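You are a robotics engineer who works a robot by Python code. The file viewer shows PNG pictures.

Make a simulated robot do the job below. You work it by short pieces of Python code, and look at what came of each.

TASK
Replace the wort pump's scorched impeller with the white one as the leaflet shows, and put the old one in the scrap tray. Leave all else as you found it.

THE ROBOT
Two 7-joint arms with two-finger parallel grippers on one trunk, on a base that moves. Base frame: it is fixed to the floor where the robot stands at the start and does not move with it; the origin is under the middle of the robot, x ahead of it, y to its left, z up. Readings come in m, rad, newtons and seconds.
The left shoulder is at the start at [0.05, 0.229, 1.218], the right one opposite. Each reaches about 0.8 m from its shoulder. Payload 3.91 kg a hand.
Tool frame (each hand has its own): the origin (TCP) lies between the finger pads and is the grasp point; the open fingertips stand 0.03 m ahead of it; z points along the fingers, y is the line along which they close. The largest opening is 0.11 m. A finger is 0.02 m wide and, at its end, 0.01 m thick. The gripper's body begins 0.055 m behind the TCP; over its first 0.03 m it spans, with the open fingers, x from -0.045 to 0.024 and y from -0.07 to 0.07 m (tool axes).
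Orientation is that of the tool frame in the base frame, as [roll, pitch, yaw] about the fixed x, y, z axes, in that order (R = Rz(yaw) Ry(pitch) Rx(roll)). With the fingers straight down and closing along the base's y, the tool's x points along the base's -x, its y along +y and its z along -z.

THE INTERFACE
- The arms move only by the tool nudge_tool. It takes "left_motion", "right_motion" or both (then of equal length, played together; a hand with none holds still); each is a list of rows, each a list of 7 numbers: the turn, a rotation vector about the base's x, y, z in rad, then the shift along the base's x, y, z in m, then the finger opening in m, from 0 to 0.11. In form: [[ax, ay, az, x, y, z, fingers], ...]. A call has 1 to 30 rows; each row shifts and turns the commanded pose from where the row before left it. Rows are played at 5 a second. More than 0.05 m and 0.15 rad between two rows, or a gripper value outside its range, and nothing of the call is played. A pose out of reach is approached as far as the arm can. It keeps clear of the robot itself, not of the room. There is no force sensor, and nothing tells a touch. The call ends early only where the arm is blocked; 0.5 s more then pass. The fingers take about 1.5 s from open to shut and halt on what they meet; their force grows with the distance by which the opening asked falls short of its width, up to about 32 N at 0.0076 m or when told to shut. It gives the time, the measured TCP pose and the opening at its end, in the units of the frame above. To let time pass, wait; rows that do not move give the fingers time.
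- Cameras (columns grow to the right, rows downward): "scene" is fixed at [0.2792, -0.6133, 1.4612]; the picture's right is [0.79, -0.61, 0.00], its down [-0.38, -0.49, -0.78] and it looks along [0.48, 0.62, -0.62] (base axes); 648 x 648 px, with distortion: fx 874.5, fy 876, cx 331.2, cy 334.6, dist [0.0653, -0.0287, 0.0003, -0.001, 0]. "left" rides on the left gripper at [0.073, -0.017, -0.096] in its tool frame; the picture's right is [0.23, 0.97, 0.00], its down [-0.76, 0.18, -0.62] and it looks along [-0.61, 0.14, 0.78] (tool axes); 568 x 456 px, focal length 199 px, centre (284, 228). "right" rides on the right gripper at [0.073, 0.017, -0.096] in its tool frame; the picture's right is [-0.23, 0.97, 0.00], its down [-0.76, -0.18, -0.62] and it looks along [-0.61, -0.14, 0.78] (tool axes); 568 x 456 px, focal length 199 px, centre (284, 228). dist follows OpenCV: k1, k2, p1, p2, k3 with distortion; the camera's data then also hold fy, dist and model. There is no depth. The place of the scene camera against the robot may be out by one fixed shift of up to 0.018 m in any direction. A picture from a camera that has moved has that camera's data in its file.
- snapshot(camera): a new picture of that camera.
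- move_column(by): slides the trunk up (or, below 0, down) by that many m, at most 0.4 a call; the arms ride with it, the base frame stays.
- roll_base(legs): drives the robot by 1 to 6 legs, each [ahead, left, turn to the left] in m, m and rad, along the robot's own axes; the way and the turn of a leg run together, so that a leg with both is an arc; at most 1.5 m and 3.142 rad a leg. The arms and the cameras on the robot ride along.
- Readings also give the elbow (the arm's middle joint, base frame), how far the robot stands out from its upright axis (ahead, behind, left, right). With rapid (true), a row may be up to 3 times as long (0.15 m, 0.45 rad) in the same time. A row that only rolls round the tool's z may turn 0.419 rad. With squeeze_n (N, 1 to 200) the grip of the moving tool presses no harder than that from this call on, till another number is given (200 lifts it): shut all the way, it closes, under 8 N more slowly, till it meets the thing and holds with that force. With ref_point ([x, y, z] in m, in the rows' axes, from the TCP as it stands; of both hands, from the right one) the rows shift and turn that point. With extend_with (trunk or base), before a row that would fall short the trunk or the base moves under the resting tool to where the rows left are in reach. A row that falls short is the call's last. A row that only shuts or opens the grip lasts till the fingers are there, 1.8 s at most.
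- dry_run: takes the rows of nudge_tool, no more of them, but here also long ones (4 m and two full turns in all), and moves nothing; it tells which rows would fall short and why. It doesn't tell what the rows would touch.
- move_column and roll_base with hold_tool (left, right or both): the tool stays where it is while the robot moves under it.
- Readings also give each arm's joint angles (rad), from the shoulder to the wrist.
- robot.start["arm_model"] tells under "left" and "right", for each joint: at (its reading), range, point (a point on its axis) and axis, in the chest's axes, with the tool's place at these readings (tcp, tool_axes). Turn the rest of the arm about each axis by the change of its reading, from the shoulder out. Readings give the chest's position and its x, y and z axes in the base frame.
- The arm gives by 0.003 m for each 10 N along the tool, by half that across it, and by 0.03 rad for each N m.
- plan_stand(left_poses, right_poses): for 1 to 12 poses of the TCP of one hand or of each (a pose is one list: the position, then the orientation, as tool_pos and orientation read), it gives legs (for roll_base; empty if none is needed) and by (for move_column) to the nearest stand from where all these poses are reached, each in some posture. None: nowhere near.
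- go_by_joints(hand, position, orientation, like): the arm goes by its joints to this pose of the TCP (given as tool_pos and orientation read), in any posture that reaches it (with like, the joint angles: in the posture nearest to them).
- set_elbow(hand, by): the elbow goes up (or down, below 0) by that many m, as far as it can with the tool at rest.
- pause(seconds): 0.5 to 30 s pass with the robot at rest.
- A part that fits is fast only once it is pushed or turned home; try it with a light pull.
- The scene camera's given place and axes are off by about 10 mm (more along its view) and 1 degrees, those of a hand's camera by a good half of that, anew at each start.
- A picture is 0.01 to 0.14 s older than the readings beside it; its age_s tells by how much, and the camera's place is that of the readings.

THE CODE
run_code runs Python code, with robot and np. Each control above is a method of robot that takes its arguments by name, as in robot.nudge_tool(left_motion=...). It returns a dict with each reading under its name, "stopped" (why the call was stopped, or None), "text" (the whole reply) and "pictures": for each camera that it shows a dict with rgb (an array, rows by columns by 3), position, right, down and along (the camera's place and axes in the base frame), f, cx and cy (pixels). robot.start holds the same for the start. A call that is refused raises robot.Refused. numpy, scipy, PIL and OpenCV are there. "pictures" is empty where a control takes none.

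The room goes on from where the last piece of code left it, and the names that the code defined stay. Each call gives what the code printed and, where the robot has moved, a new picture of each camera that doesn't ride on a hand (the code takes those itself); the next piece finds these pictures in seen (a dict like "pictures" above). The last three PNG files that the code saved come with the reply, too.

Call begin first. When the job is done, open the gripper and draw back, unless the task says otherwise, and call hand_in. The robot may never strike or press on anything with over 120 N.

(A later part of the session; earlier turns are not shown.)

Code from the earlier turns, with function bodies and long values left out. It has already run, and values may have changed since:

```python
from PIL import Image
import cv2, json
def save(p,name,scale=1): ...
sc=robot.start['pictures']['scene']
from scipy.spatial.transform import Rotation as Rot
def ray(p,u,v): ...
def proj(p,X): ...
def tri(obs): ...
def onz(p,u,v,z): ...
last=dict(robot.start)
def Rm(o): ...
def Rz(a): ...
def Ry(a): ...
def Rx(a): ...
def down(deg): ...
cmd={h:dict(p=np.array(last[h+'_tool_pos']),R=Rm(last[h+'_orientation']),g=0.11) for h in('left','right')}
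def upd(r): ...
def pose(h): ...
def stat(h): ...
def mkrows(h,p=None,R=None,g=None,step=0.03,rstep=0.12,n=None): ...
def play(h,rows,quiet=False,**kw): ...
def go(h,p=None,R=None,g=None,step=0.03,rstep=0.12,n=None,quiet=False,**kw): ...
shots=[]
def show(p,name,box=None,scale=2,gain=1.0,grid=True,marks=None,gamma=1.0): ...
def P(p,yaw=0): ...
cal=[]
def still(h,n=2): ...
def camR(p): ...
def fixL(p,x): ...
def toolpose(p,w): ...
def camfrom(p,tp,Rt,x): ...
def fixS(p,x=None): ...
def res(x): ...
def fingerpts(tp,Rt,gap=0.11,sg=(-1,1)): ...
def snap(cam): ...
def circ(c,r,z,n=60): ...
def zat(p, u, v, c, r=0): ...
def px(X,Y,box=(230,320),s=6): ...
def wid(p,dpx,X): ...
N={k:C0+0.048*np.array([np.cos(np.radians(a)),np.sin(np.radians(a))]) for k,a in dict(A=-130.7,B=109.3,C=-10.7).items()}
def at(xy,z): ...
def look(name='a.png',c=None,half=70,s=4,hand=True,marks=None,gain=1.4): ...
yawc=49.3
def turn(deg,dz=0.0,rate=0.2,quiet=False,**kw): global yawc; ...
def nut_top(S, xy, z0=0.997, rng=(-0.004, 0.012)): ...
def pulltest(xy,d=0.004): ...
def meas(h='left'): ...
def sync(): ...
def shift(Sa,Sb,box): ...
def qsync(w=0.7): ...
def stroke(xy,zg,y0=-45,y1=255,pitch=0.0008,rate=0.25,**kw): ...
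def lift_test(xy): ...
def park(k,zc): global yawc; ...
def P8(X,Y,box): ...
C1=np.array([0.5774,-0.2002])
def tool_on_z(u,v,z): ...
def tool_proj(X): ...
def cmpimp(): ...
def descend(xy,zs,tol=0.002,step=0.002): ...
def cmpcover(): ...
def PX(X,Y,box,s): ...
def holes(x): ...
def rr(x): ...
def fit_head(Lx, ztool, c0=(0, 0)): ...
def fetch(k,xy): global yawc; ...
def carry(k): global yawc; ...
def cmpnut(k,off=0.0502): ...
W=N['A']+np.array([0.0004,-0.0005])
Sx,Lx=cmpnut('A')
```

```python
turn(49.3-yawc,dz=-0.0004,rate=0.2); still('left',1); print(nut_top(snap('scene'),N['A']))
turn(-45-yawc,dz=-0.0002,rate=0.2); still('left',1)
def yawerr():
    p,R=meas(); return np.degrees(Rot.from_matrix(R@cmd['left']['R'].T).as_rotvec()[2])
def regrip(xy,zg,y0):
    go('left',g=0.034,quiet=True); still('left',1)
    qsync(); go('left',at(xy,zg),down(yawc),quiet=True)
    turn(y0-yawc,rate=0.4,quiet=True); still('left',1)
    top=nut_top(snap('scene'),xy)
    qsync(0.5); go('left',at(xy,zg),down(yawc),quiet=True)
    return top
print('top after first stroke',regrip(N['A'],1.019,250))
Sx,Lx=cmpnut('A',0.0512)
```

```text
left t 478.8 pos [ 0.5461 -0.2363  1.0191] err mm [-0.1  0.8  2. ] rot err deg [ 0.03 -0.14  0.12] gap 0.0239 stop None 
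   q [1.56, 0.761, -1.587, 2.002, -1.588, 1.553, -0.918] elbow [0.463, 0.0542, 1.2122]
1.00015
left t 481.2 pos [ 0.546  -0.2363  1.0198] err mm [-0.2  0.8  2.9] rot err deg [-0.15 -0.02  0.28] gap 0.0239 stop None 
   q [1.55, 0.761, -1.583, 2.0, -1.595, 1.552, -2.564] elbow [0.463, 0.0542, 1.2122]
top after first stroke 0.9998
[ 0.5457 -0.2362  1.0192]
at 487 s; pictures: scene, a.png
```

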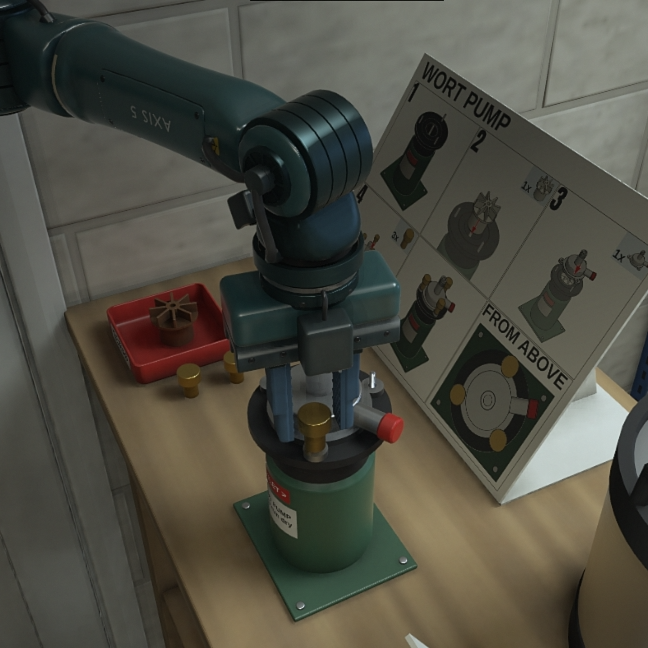

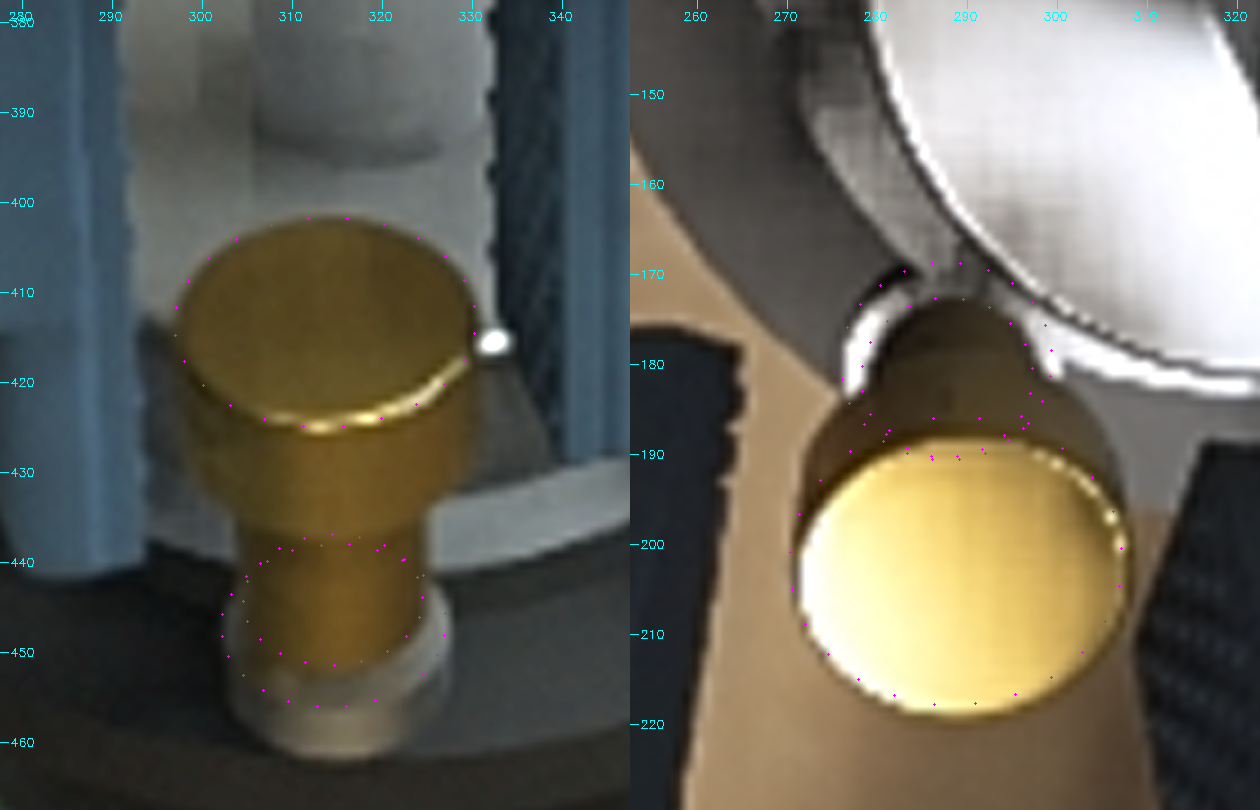

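```python
def cw(y1=-45,rate=0.25):
    go('left',g=0.0,quiet=True); still('left',1)
    d=y1-yawc; turn(d,dz=0.0008*d/360,rate=rate,quiet=True); still('left',1); return -d
tot=277
for i in range(3):
    tot+=cw(); e=yawerr()
    print(tot,'lag',round(e,2),'top',regrip(N['A'],1.0183-0.0006*i,250))
go('left',g=0.0,quiet=True); still('left',1)
for i in range(9):
    turn(-30,dz=-0.00007,rate=0.12,quiet=True); still('left',1); tot+=30; e=yawerr()
    print(tot,'yaw',yawc,'lag',round(e,2),'gap',last['left_finger_gap'],'q7',last['left_joint angles'][6],nut_top(snap('scene'),N['A']))
    if e>1.0: break
```

```text
572.0 lag -0.08 top 0.9992
867.0 lag 0.01 top 0.99845
1162.0 lag -0.62 top 0.9978
1192.0 yaw 220.0 lag 0.21 gap 0.0237 q7 2.047 0.99785
1222.0 yaw 190.0 lag -0.13 gap 0.0237 q7 1.522 0.99775
1252.0 yaw 160.0 lag 0.4 gap 0.0237 q7 1.009 0.9981
1282.0 yaw 130.0 lag 0.02 gap 0.0237 q7 0.482 1.0003
1312.0 yaw 100.0 lag 0.09 gap 0.0237 q7 -0.04 0.9973
1342.0 yaw 70.0 lag 0.28 gap 0.0237 q7 -0.56 0.9974
1372.0 yaw 40.0 lag 0.33 gap 0.0237 q7 -1.084 0.99755
1402.0 yaw 10.0 lag -0.0 gap 0.0237 q7 -1.613 0.9974
1432.0 yaw -20.0 lag 0.25 gap 0.0237 q7 -2.128 0.99755
at 536 s; pictures: scene
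```

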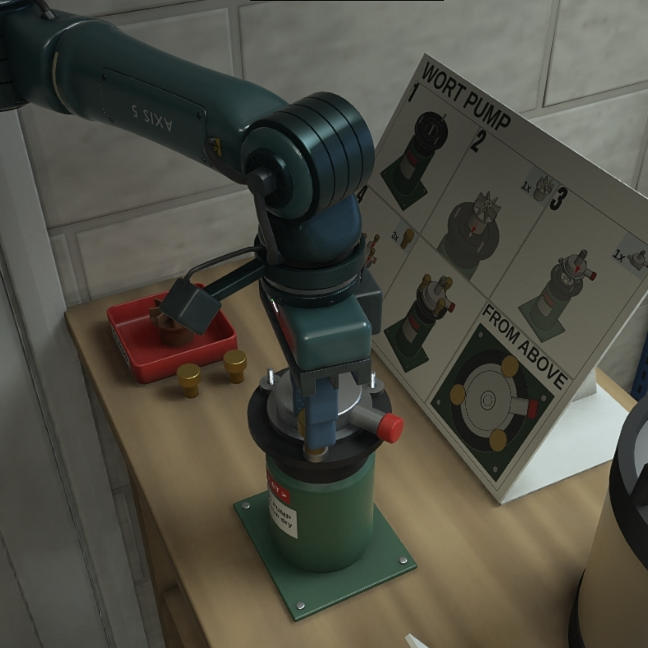

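```python
print('top',regrip(N['A'],1.0165,229.3)); Sa=snap('scene')
go('left',g=0.0,quiet=True); still('left',1); print('lag0',yawerr(),nut_top(snap('scene'),N['A']))
for i in range(6):
    turn(-15,rate=0.1,quiet=True); still('left',1); tot+=15; e=yawerr()
    print(tot,'yaw',round(yawc),'lag',round(e,2),'gap',last['left_finger_gap'],'q7',last['left_joint angles'][6],meas()[0])
    if e>1.0: break
print('top',regrip(N['A'],1.0165,229.3)); Sb=snap('scene')
print(shift(Sa,Sb,(299,400,330,456)))
b_=(279,390,349,470)
Image.fromarray(np.hstack([show(shots[30],None,box=b_,scale=6,gain=1.6),show(Sa,None,box=b_,scale=6,gain=1.6),show(Sb,None,box=b_,scale=6,gain=1.6)])).save('a.png')
```

```text
top 0.99745
lag0 -0.2990746542226902 0.9974
1447.0 yaw 214 lag -0.12 gap 0.0235 q7 1.95 [ 0.5459 -0.2365  1.0169]
1462.0 yaw 199 lag -0.28 gap 0.0235 q7 1.686 [ 0.5459 -0.2368  1.0166]
1477.0 yaw 184 lag 0.01 gap 0.0235 q7 1.429 [ 0.5458 -0.2365  1.0165]
1492.0 yaw 169 lag 0.11 gap 0.0235 q7 1.169 [ 0.5462 -0.2367  1.0166]
1507.0 yaw 154 lag 0.14 gap 0.0235 q7 0.909 [ 0.5459 -0.2364  1.0169]
1522.0 yaw 139 lag -0.08 gap 0.0235 q7 0.648 [ 0.5457 -0.2363  1.0173]
top 0.9973
[0.08 0.09 0.99]
at 552 s; pictures: scene, a.png
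```

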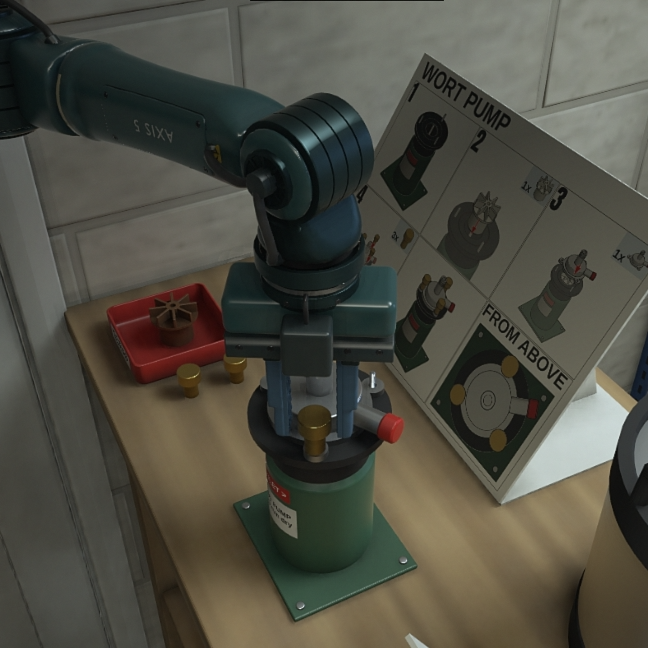

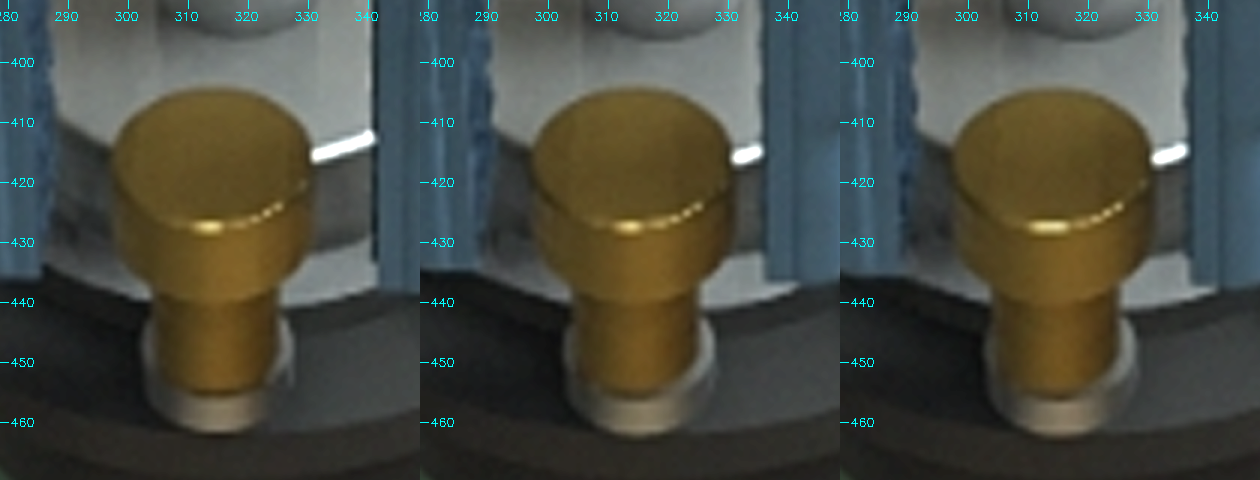

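```python
def avgS(n=6):
    ps=[snap('scene') for i in range(n)]; q=dict(ps[0]); q['rgb']=np.mean([p['rgb'] for p in ps],0).astype(np.float32); return q
def tighten_check(k,deg=120,yv=229.3):
    xy=N[k]; u,v=np.round(proj(fixS(sc),at(xy,0.997))[0]).astype(int); box=(u-13,v-15,u+14,v+27)
    Sa=avgS()
    go('left',g=0.0,quiet=True); still('left',1); e0=yawerr()
    turn(-deg,rate=0.15,quiet=True); still('left',1); e1=yawerr()
    regrip(xy,1.0165,yv); Sb=avgS()
    print('lag',round(e0,2),round(e1,2),'shift px',shift(Sa,Sb,box),'top',nut_top(Sa,xy),nut_top(Sb,xy),'free would be mm',round(0.8*deg/360,2))
tighten_check('A')
```

```text
lag -0.0 0.36 shift px [-0.1   0.09  0.99] top 0.9973 0.99725 free would be mm 0.27
at 560 s; pictures: scene
```

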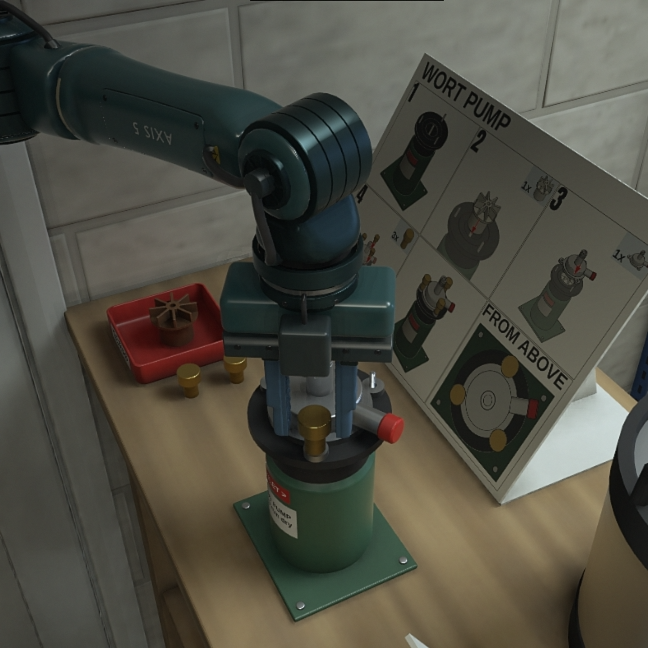

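```python
go('left',at(N['A'],1.05),step=0.012,quiet=True)
_=fetch('B',np.array([0.5800,0.0402]))
```

```text
left t 570.8 pos [0.5796 0.0402 0.8518] err mm [-0.4  0.   0.8] rot err deg [-0.05 -0.23  0.12] gap 0.0377 stop None 
   q [0.977, 1.272, -1.41, 1.648, -1.784, 1.178, -1.759] elbow [0.3325, 0.16, 1.1573]
[0.5793 0.0404 0.8512]
at 571 s; pictures: scene, a.png
```

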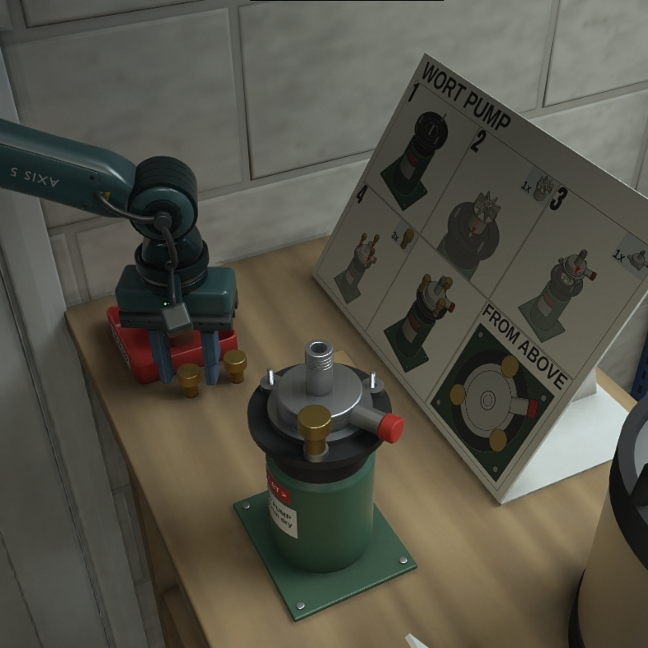

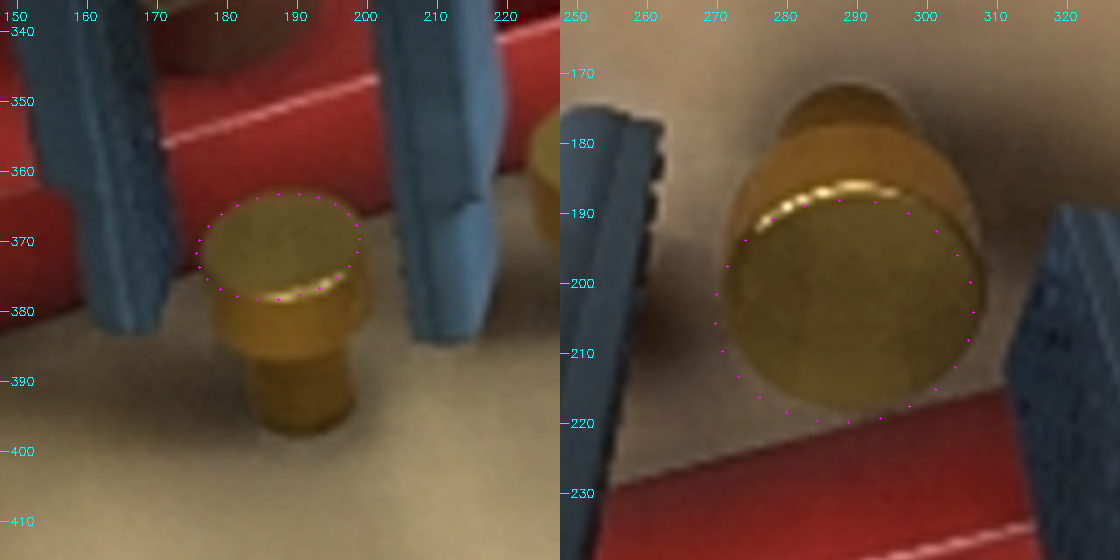

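```python
go('left',cmd['left']['p']+cmd['left']['R']@np.array([0.0003,0.0008,0]),quiet=True)
carry('B'); Sx,Lx=cmpnut('B',0.0508)
```

```text
gap 0.0237
left t 583.1 pos [ 0.5607 -0.1556  1.036 ] err mm [-0.6 -0.7 -1. ] rot err deg [-0.04  0.22 -0.03] gap 0.0237 stop None 
   q [1.4, 0.981, -1.318, 2.011, -1.607, 1.712, 2.042] elbow [0.4206, 0.1065, 1.1863]
[ 0.5604 -0.1562  1.0369]
at 583 s; pictures: scene, a.png
```

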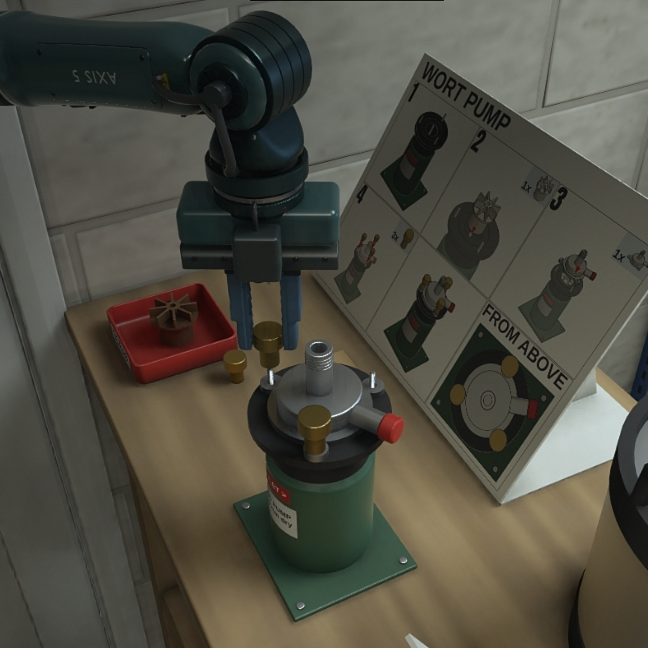

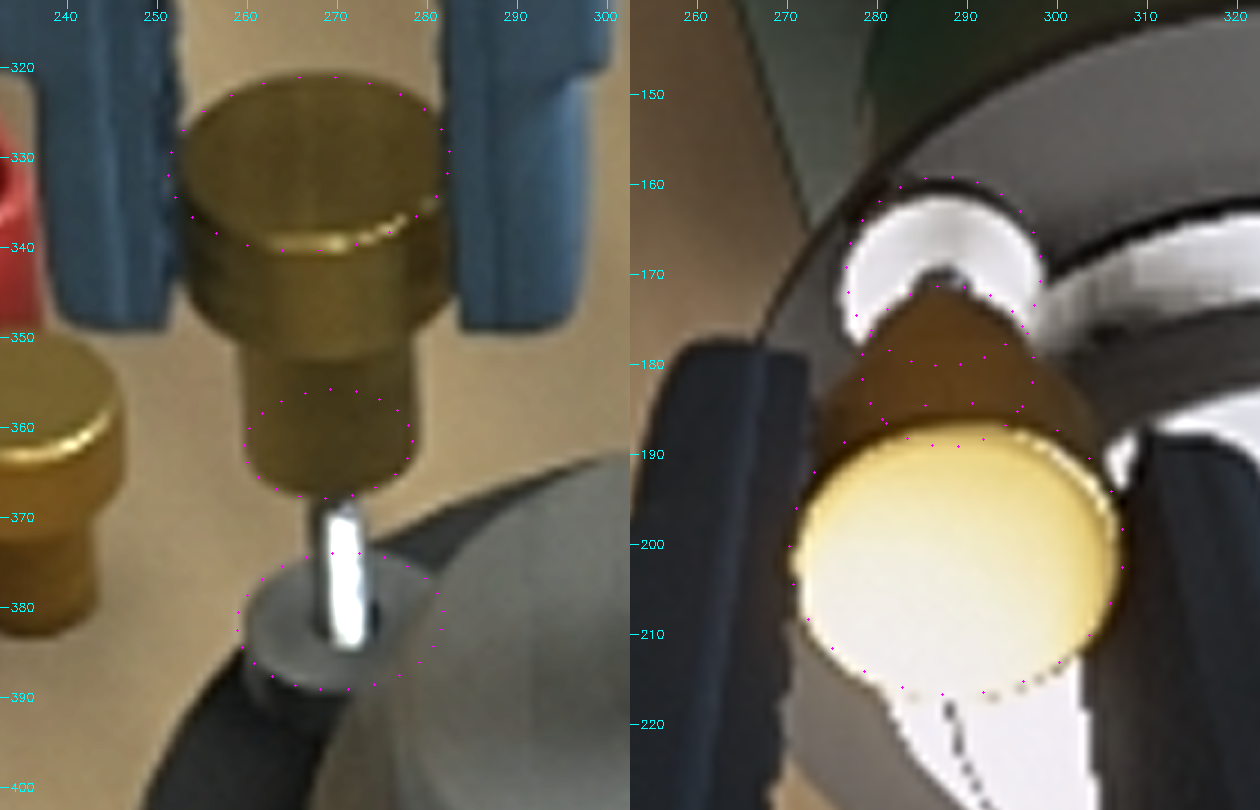

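```python
W=N['B']+np.array([-0.0003,-0.0006])
ok=descend(W,[1.033,1.030,1.027,1.024,1.021,1.019,1.0175],tol=0.002,step=0.0015)
Sx,Lx=cmpnut('B',0.0508); top=nut_top(Sx,N['B']); print(top)
if abs(top-1.0008)<0.0007:
    turn(-40-yawc,dz=-0.0006,rate=0.2); still('left',1); tot=272
    print('top after first stroke',regrip(N['B'],1.019,255))
```

```text
1.033 [ 0.5613 -0.1564  1.0333] 0.0237
1.03 [ 0.5608 -0.1562  1.0298] 0.0237
1.027 [ 0.5613 -0.1557  1.0265] 0.0237
1.024 [ 0.5616 -0.1561  1.024 ] 0.0237
1.021 [ 0.562  -0.1561  1.0213] 0.0237
1.019 [ 0.5604 -0.1551  1.0202] 0.0237
1.0175 [ 0.5604 -0.1551  1.0201] 0.0237
held up
[ 0.5604 -0.1551  1.0201]
1.0008
left t 595.4 pos [ 0.5613 -0.1556  1.0197] err mm [ 0.3 -0.1  2.8] rot err deg [-0.18 -0.07  0.03] gap 0.0237 stop None 
   q [1.433, 0.991, -1.414, 2.014, -1.621, 1.637, -2.705] elbow [0.4161, 0.1103, 1.1887]
top after first stroke 1.0002
at 601 s; pictures: scene, a.png
```

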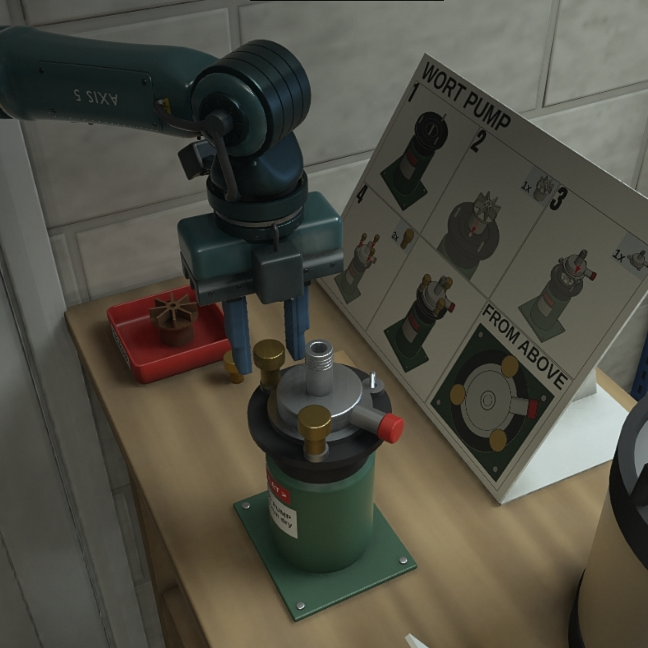

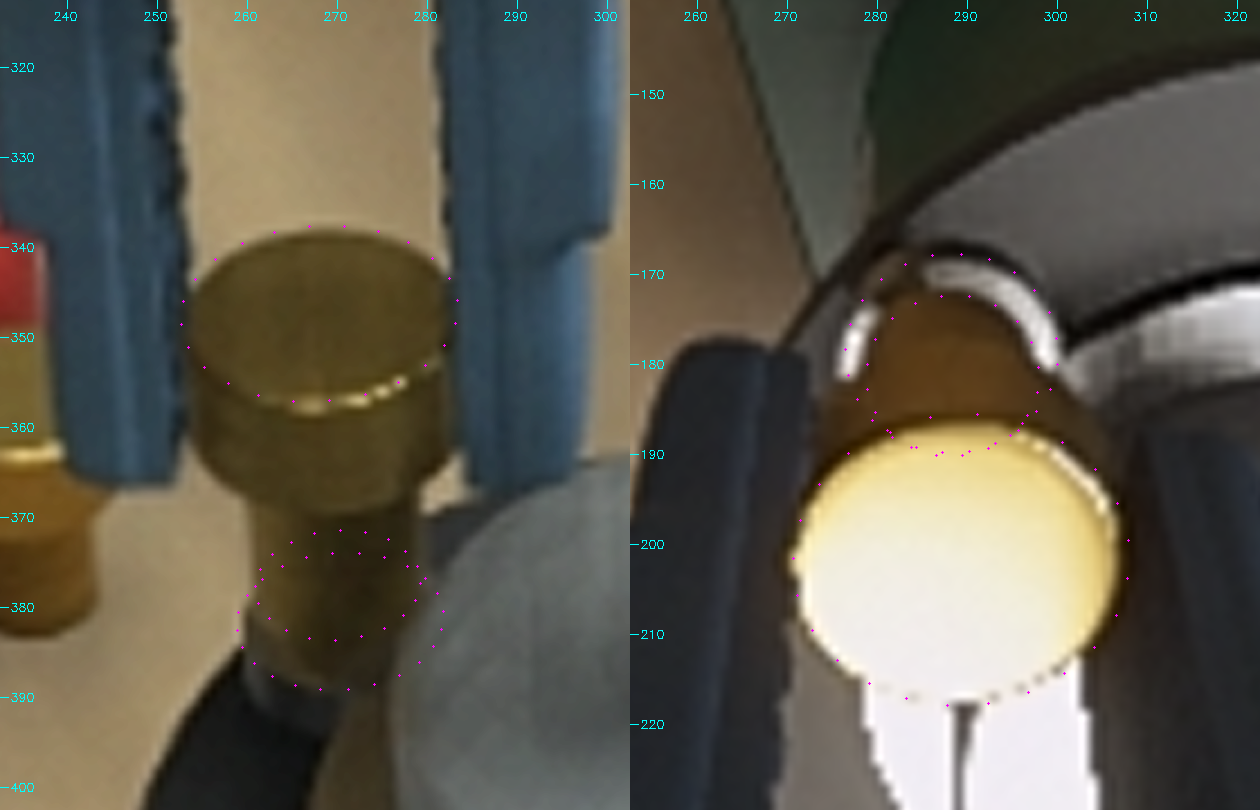

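```python
for i in range(4):
    tot+=cw(-40); e=yawerr()
    print(tot,'lag',round(e,2),'top',regrip(N['B'],max(1.0165,1.0183-0.0006*i),255 if i<3 else 238))
tighten_check('B',90,238)
tighten_check('B',90,238)
```

```text
567.0 lag -0.38 top 0.9996
862.0 lag -0.15 top 0.9989
1157.0 lag -0.21 top 0.9984
1452.0 lag -0.26 top 0.99785
lag 0.13 0.59 shift px [0.11 0.07 1.  ] top 0.99785 0.9977 free would be mm 0.2
lag -0.03 0.43 shift px [ 0.05 -0.    1.  ] top 0.9977 0.9977 free would be mm 0.2
at 664 s; pictures: scene
```

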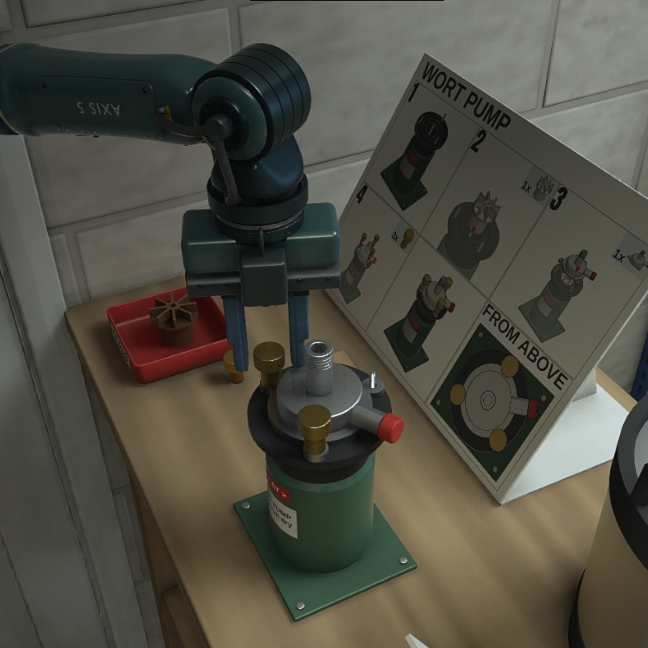

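```python
go('left',at(N['B'],1.05),step=0.012,quiet=True)
_=fetch('C',np.array([0.6310,0.0300]))
```

```text
left t 674.2 pos [0.6312 0.0292 0.8493] err mm [ 0.2 -0.8 -1.7] rot err deg [-0.02 -0.03  0.12] gap 0.0374 stop None 
   q [1.047, 1.126, -1.4, 1.452, -1.761, 1.244, -1.822] elbow [0.3649, 0.1371, 1.1402]
[0.6314 0.0296 0.8496]
at 675 s; pictures: scene, a.png
```

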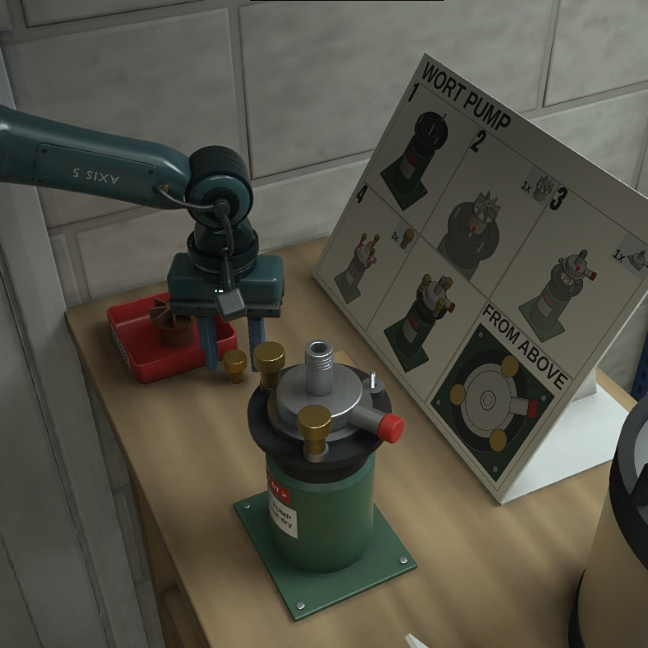

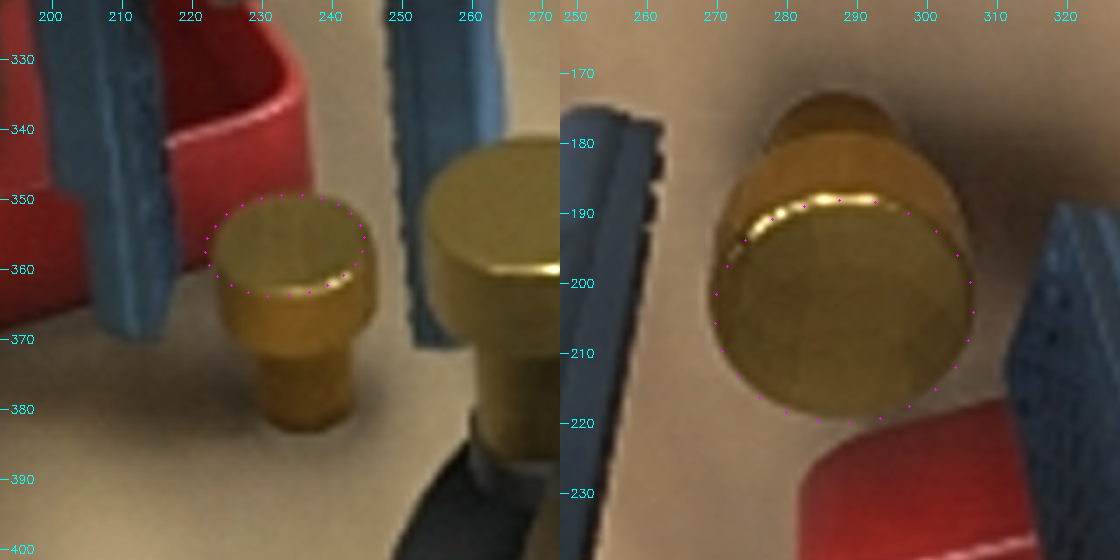

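```python
carry('C'); Sx,Lx=cmpnut('C',0.0495)
```

```text
gap 0.0239
left t 686.3 pos [ 0.6256 -0.2106  1.0368] err mm [ 1.3 -1.5 -0.2] rot err deg [ 0.09  0.12 -0.03] gap 0.0239 stop None 
   q [1.436, 0.723, -1.356, 1.705, -1.655, 1.709, 1.991] elbow [0.4712, 0.0431, 1.1878]
[ 0.6245 -0.2101  1.0368]
at 687 s; pictures: scene, a.png
```

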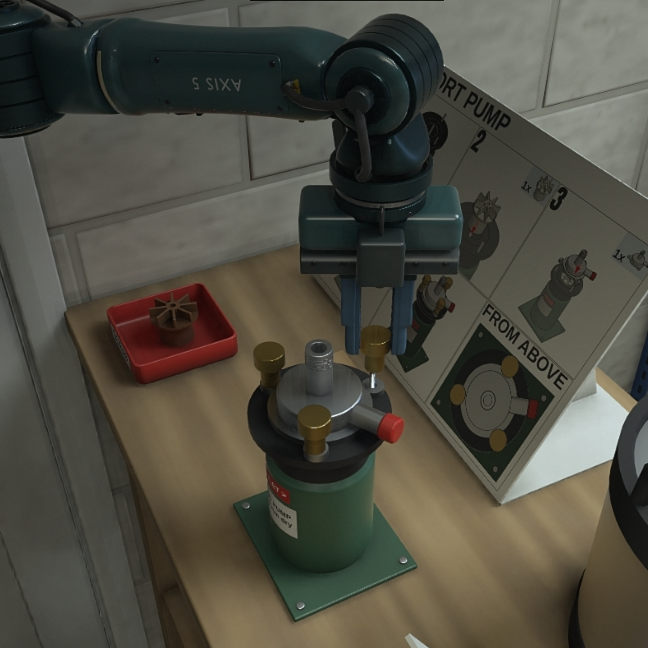

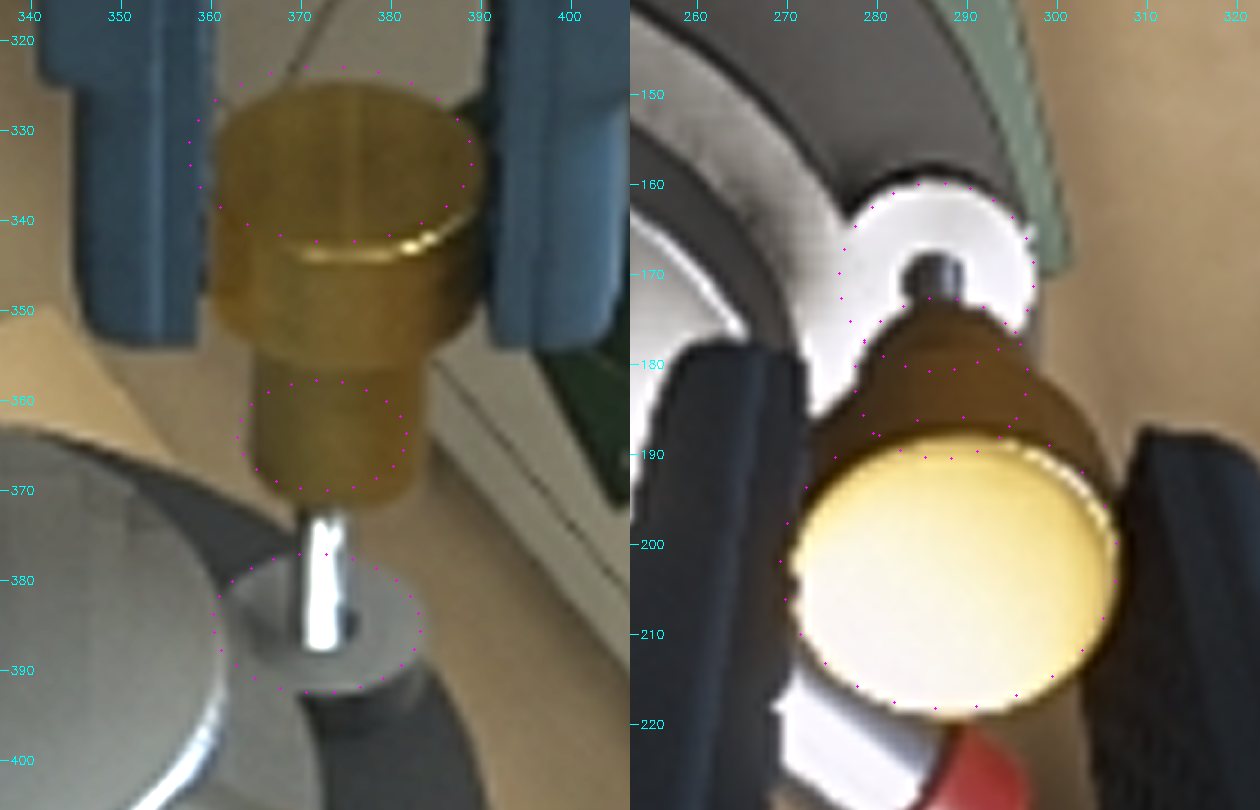

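```python
W=N['C']+np.array([-0.0004,0.0013])
ok=descend(W,[1.034],tol=0.002,step=0.0015)
Sx,Lx=cmpnut('C',0.0498)
```

```text
1.034 [ 0.6253 -0.2089  1.0342] 0.0239
[ 0.6253 -0.2089  1.0342]
at 688 s; pictures: scene, a.png
```

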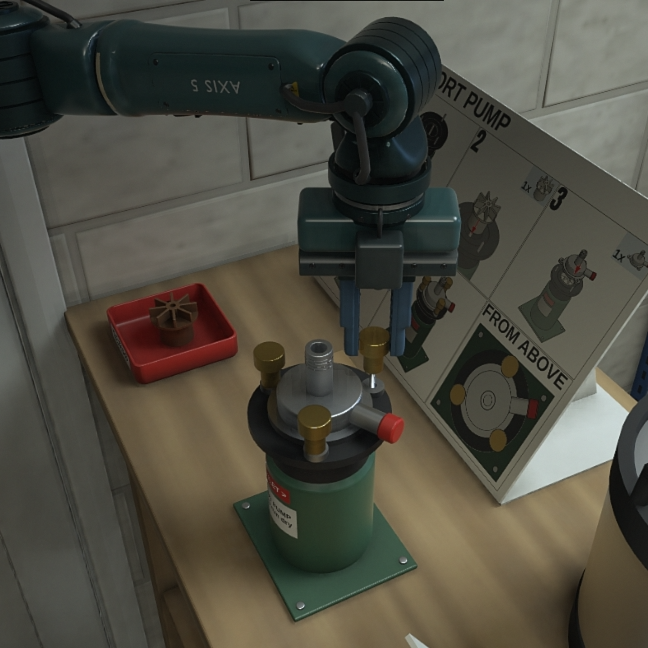

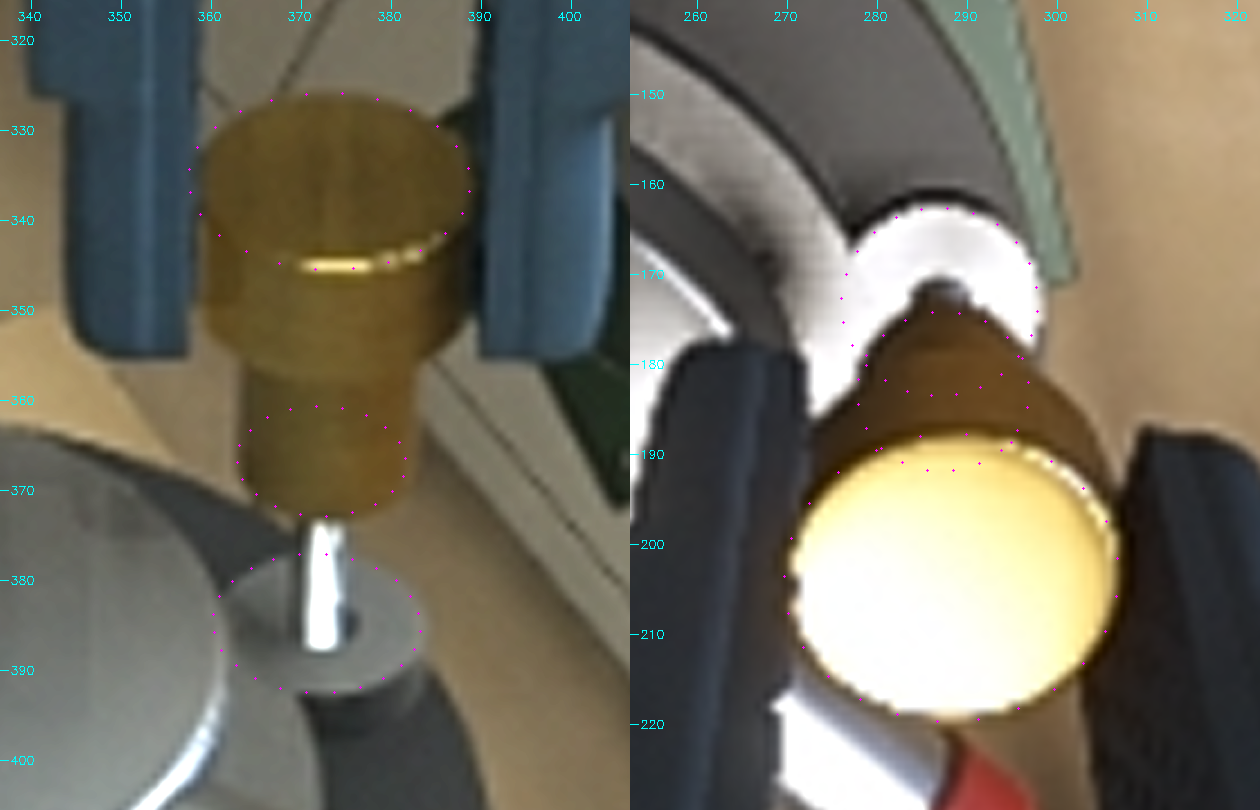

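```python
ok=descend(W,[1.031,1.028,1.025,1.022,1.020,1.018,1.0165],tol=0.002,step=0.0015)
Sx,Lx=cmpnut('C',0.0498); top=nut_top(Sx,N['C']); print(top)
if abs(top-1.0006)<0.0007:
    turn(-40-yawc,dz=-0.0006,rate=0.2); still('left',1); tot=272
    print('top after first stroke',regrip(N['C'],1.019,255))
```

```text
1.031 [ 0.6245 -0.2094  1.032 ] 0.0239
1.028 [ 0.6245 -0.2084  1.0275] 0.0239
1.025 [ 0.6251 -0.2089  1.0254] 0.0239
1.022 [ 0.6246 -0.2093  1.0221] 0.0239
1.02 [ 0.6246 -0.2083  1.0197] 0.0239
1.018 [ 0.6245 -0.2083  1.0197] 0.0239
1.0165 [ 0.6245 -0.2083  1.0196] 0.0239
held up
[ 0.6245 -0.2083  1.0196]
1.00085
left t 700.0 pos [ 0.625  -0.2075  1.0192] err mm [1.1 0.3 3.3] rot err deg [-0.04 -0.19  0.09] gap 0.0239 stop None 
   q [1.484, 0.738, -1.471, 1.709, -1.628, 1.62, -2.756] elbow [0.4649, 0.0458, 1.1953]
top after first stroke 1.0001
at 706 s; pictures: scene, a.png
```

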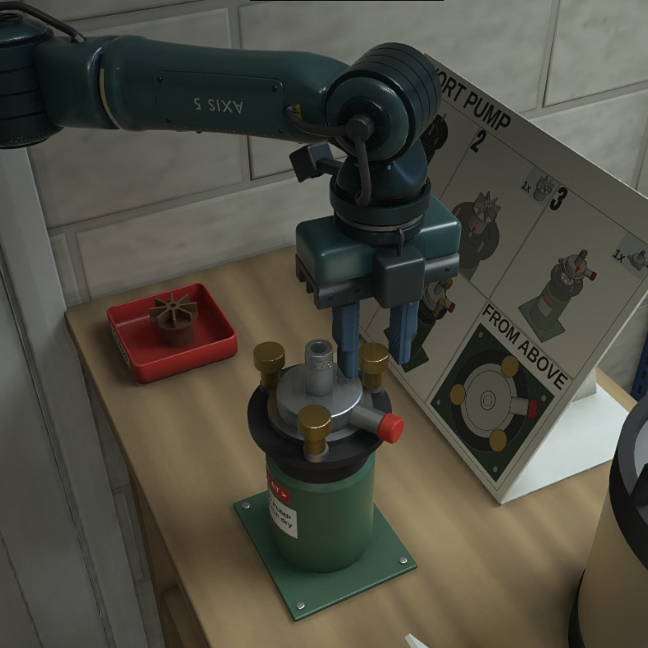

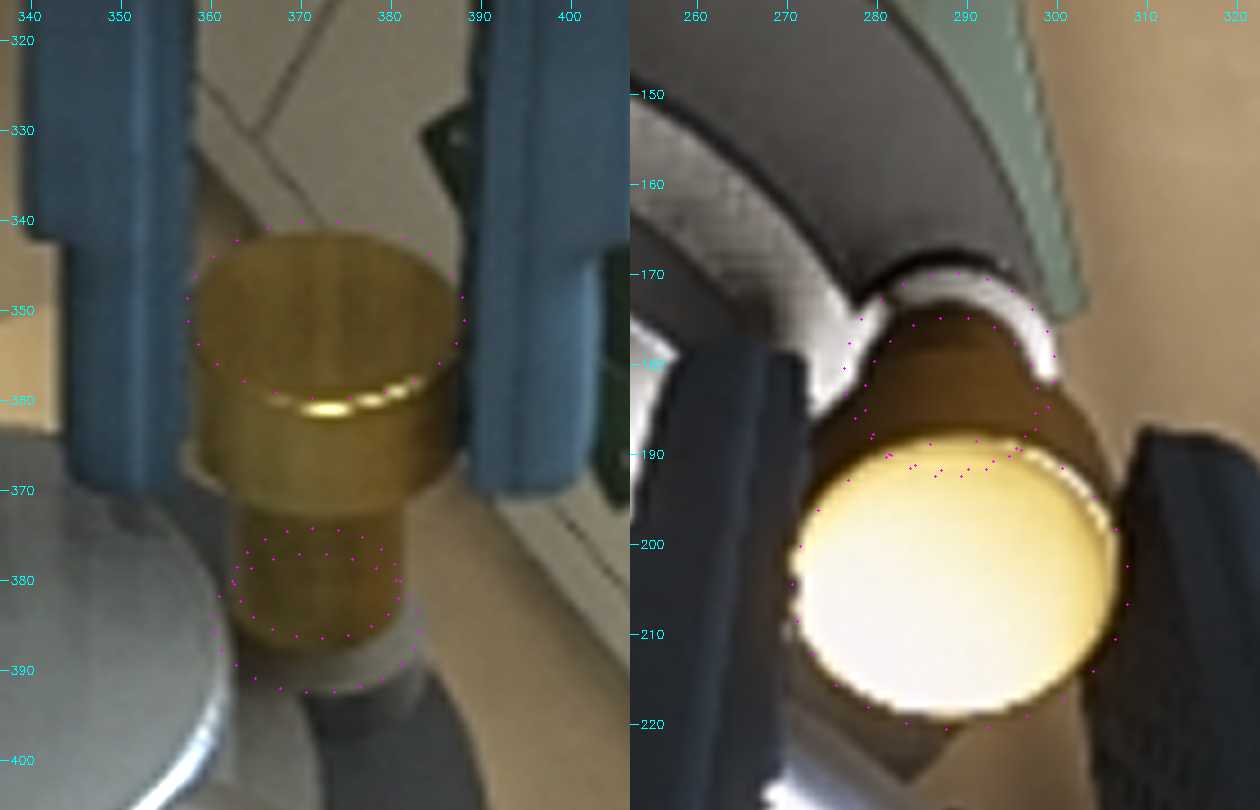

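```python
for i in range(4):
    tot+=cw(-40); e=yawerr()
    print(tot,'lag',round(e,2),'top',regrip(N['C'],max(1.0165,1.0183-0.0006*i),255 if i<3 else 229.3))
tighten_check('C',90)
tighten_check('C',90)
```

```text
567.0 lag -0.33 top 0.9995
862.0 lag 0.11 top 0.9988
1157.0 lag -0.17 top 0.99815
1452.0 lag -0.03 top 0.9977
lag -0.04 0.3 shift px [0.03 0.13 0.99] top 0.99775 0.99765 free would be mm 0.2
lag -0.57 0.16 shift px [-0.07 -0.1   0.99] top 0.99765 0.9976 free would be mm 0.2
at 764 s; pictures: scene
```

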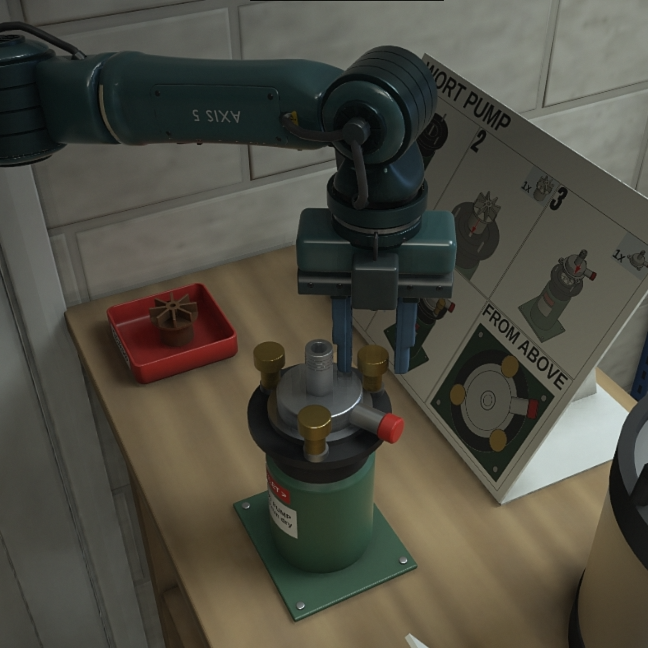

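```python
for k,yv in (('A',229.3),('B',238)):
    go('left',at(cmd['left']['p'][:2],1.07),step=0.015,quiet=True)
    go('left',at(N[k],1.07),quiet=True); turn(yv-yawc,quiet=True); still('left',1); qsync()
    go('left',at(N[k],1.035),down(yawc),step=0.012,quiet=True); still('left',1); qsync(0.5)
    go('left',at(N[k],1.0165),down(yawc),step=0.007,quiet=True); still('left',1)
    tighten_check(k,45,yv)
go('left',at(N['B'],1.075),step=0.015,quiet=True)
go('left',at(C1,1.075),quiet=True); turn(49.3-yawc,rate=0.4,quiet=True); still('left',1); qsync()
go('left',at(C1,1.035),down(yawc),step=0.01,quiet=True); still('left',1)
go('left',g=0.0,quiet=True,squeeze_n=15); still('left',2); Sa=avgS(3); z0=meas()[0][2]
go('left',at(C1,1.0385),step=0.002,quiet=True); still('left',2); Sb=avgS(3)
print('hand z',z0,meas()[0][2],'cover shift px',shift(Sa,Sb,(330,400,405,450)))
go('left',at(C1,1.035),quiet=True); go('left',g=0.036,quiet=True,squeeze_n=200); still('left',1); qsync()
go('left',at(C1,1.12),step=0.02)
```

```text
lag 0.09 0.44 shift px [-0.   -0.06  0.99] top 0.9973 0.9973 free would be mm 0.1
lag -0.06 0.33 shift px [ 0.06 -0.    1.  ] top 0.9977 0.9977 free would be mm 0.1
hand z 1.03536688822668 1.0354168037463887 cover shift px [ 0.03 -0.01  1.  ]
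left t 797.9 pos [ 0.5774 -0.2     1.1196] err mm [-0.   0.2 -0.4] rot err deg [-0.12  0.06  0.09] gap 0.0361 stop None 
   q [1.581, 0.806, -1.311, 1.885, -1.477, 1.819, -1.066] elbow [0.457, 0.0638, 1.2348]
at 798 s; pictures: scene
```

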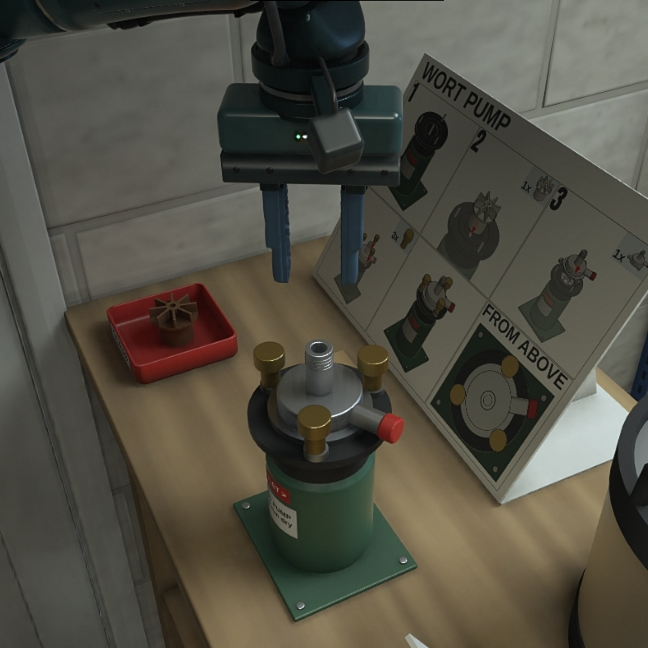

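```python
go('left',[0.56,-0.12,1.14],Ry(-0.35)@down(-10),g=0.11); still('left',1)
Lf=snap('left')
go('left',[0.52,0.0,1.05],down(10)); 
go('left',[0.51,0.04,0.92],down(10)); still('left',1)
Lt=snap('left')
go('left',[0.51,0.0,1.10],down(10),quiet=True)
go('left',[0.46,-0.09,1.20],down(10)); still('left',1)
Se=avgS(6)
# label rectified
o=np.array([0.5661,0.1998,0.83]); ex=np.array([0.5494-0.5661,0.0895-0.1998,0]); ez=np.array([0,0,-0.03])
src=np.float32(proj(Lt,[o,o+ex,o+ex+ez,o+ez])); H=cv2.getPerspectiveTransform(src,np.float32([[50,60],[750,60],[750,250],[50,250]]))
lab=cv2.warpPerspective(Lt['rgb'],H,(800,320),flags=cv2.INTER_CUBIC)
Image.fromarray(np.vstack([lab,show(Lf,None,box=(84,0,484,300),scale=2,gamma=0.7,grid=False)[::-1,::-1]])).save('a.png')
S0=dict(fixS(sc)); S0['rgb']=np.mean([c[1]['rgb'] for c in (cal[5],cal[6])],0).astype(np.float32)
for k in 'ABC': print(k,nut_top(S0,N[k]),nut_top(Se,N[k]))
print('tray',shift(S0,Se,(105,345,240,385)),'leaflet',shift(S0,Se,(430,300,600,500)),'pump',shift(S0,Se,(230,480,420,625)))
b_=(235,325,410,475)
Image.fromarray(np.hstack([show(S0,None,box=b_,scale=3.6,gain=1.4),show(Se,None,box=b_,scale=3.6,gain=1.4)])).save('b.png')
```

```text
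left t 800.4 pos [ 0.5602 -0.1215  1.1396] err mm [ 0.2 -1.5 -0.4] rot err deg [ 0.35 -0.27 -0.15] gap 0.1098 stop None 
   q [1.682, 1.166, -1.314, 2.22, -1.646, 1.695, -2.171] elbow [0.3767, 0.1416, 1.235]
left t 802.4 pos [ 0.5197 -0.0006  1.0494] err mm [-0.3 -0.6 -0.6] rot err deg [ 0.3  -0.18  0.  ] gap 0.1098 stop None 
   q [1.48, 1.496, -1.4, 2.108, -1.539, 1.646, -2.234] elbow [0.2818, 0.1824, 1.2144]
left t 803.8 pos [0.5104 0.039  0.9189] err mm [ 0.4 -1.  -1.1] rot err deg [ 0.3  -0.18  0.  ] gap 0.1098 stop None 
   q [1.21, 1.541, -1.571, 2.018, -1.749, 1.251, -2.344] elbow [0.2674, 0.1853, 1.2045]
left t 807.4 pos [ 0.4594 -0.0907  1.2   ] err mm [-0.6 -0.7 -0. ] rot err deg [ 0.43 -0.27  0.  ] gap 0.1098 stop None 
   q [1.745, 1.232, -1.112, 2.231, -1.115, 2.016, -1.733] elbow [0.3546, 0.154, 1.2543]
A 0.9975 0.9974
B 0.99785 0.99775
C 0.99775 0.9977
tray [-0.3   0.47  0.95] leaflet [ 0. -0.  1.] pump [-0.01  0.03  1.  ]
at 808 s; pictures: scene, a.png, b.png
```

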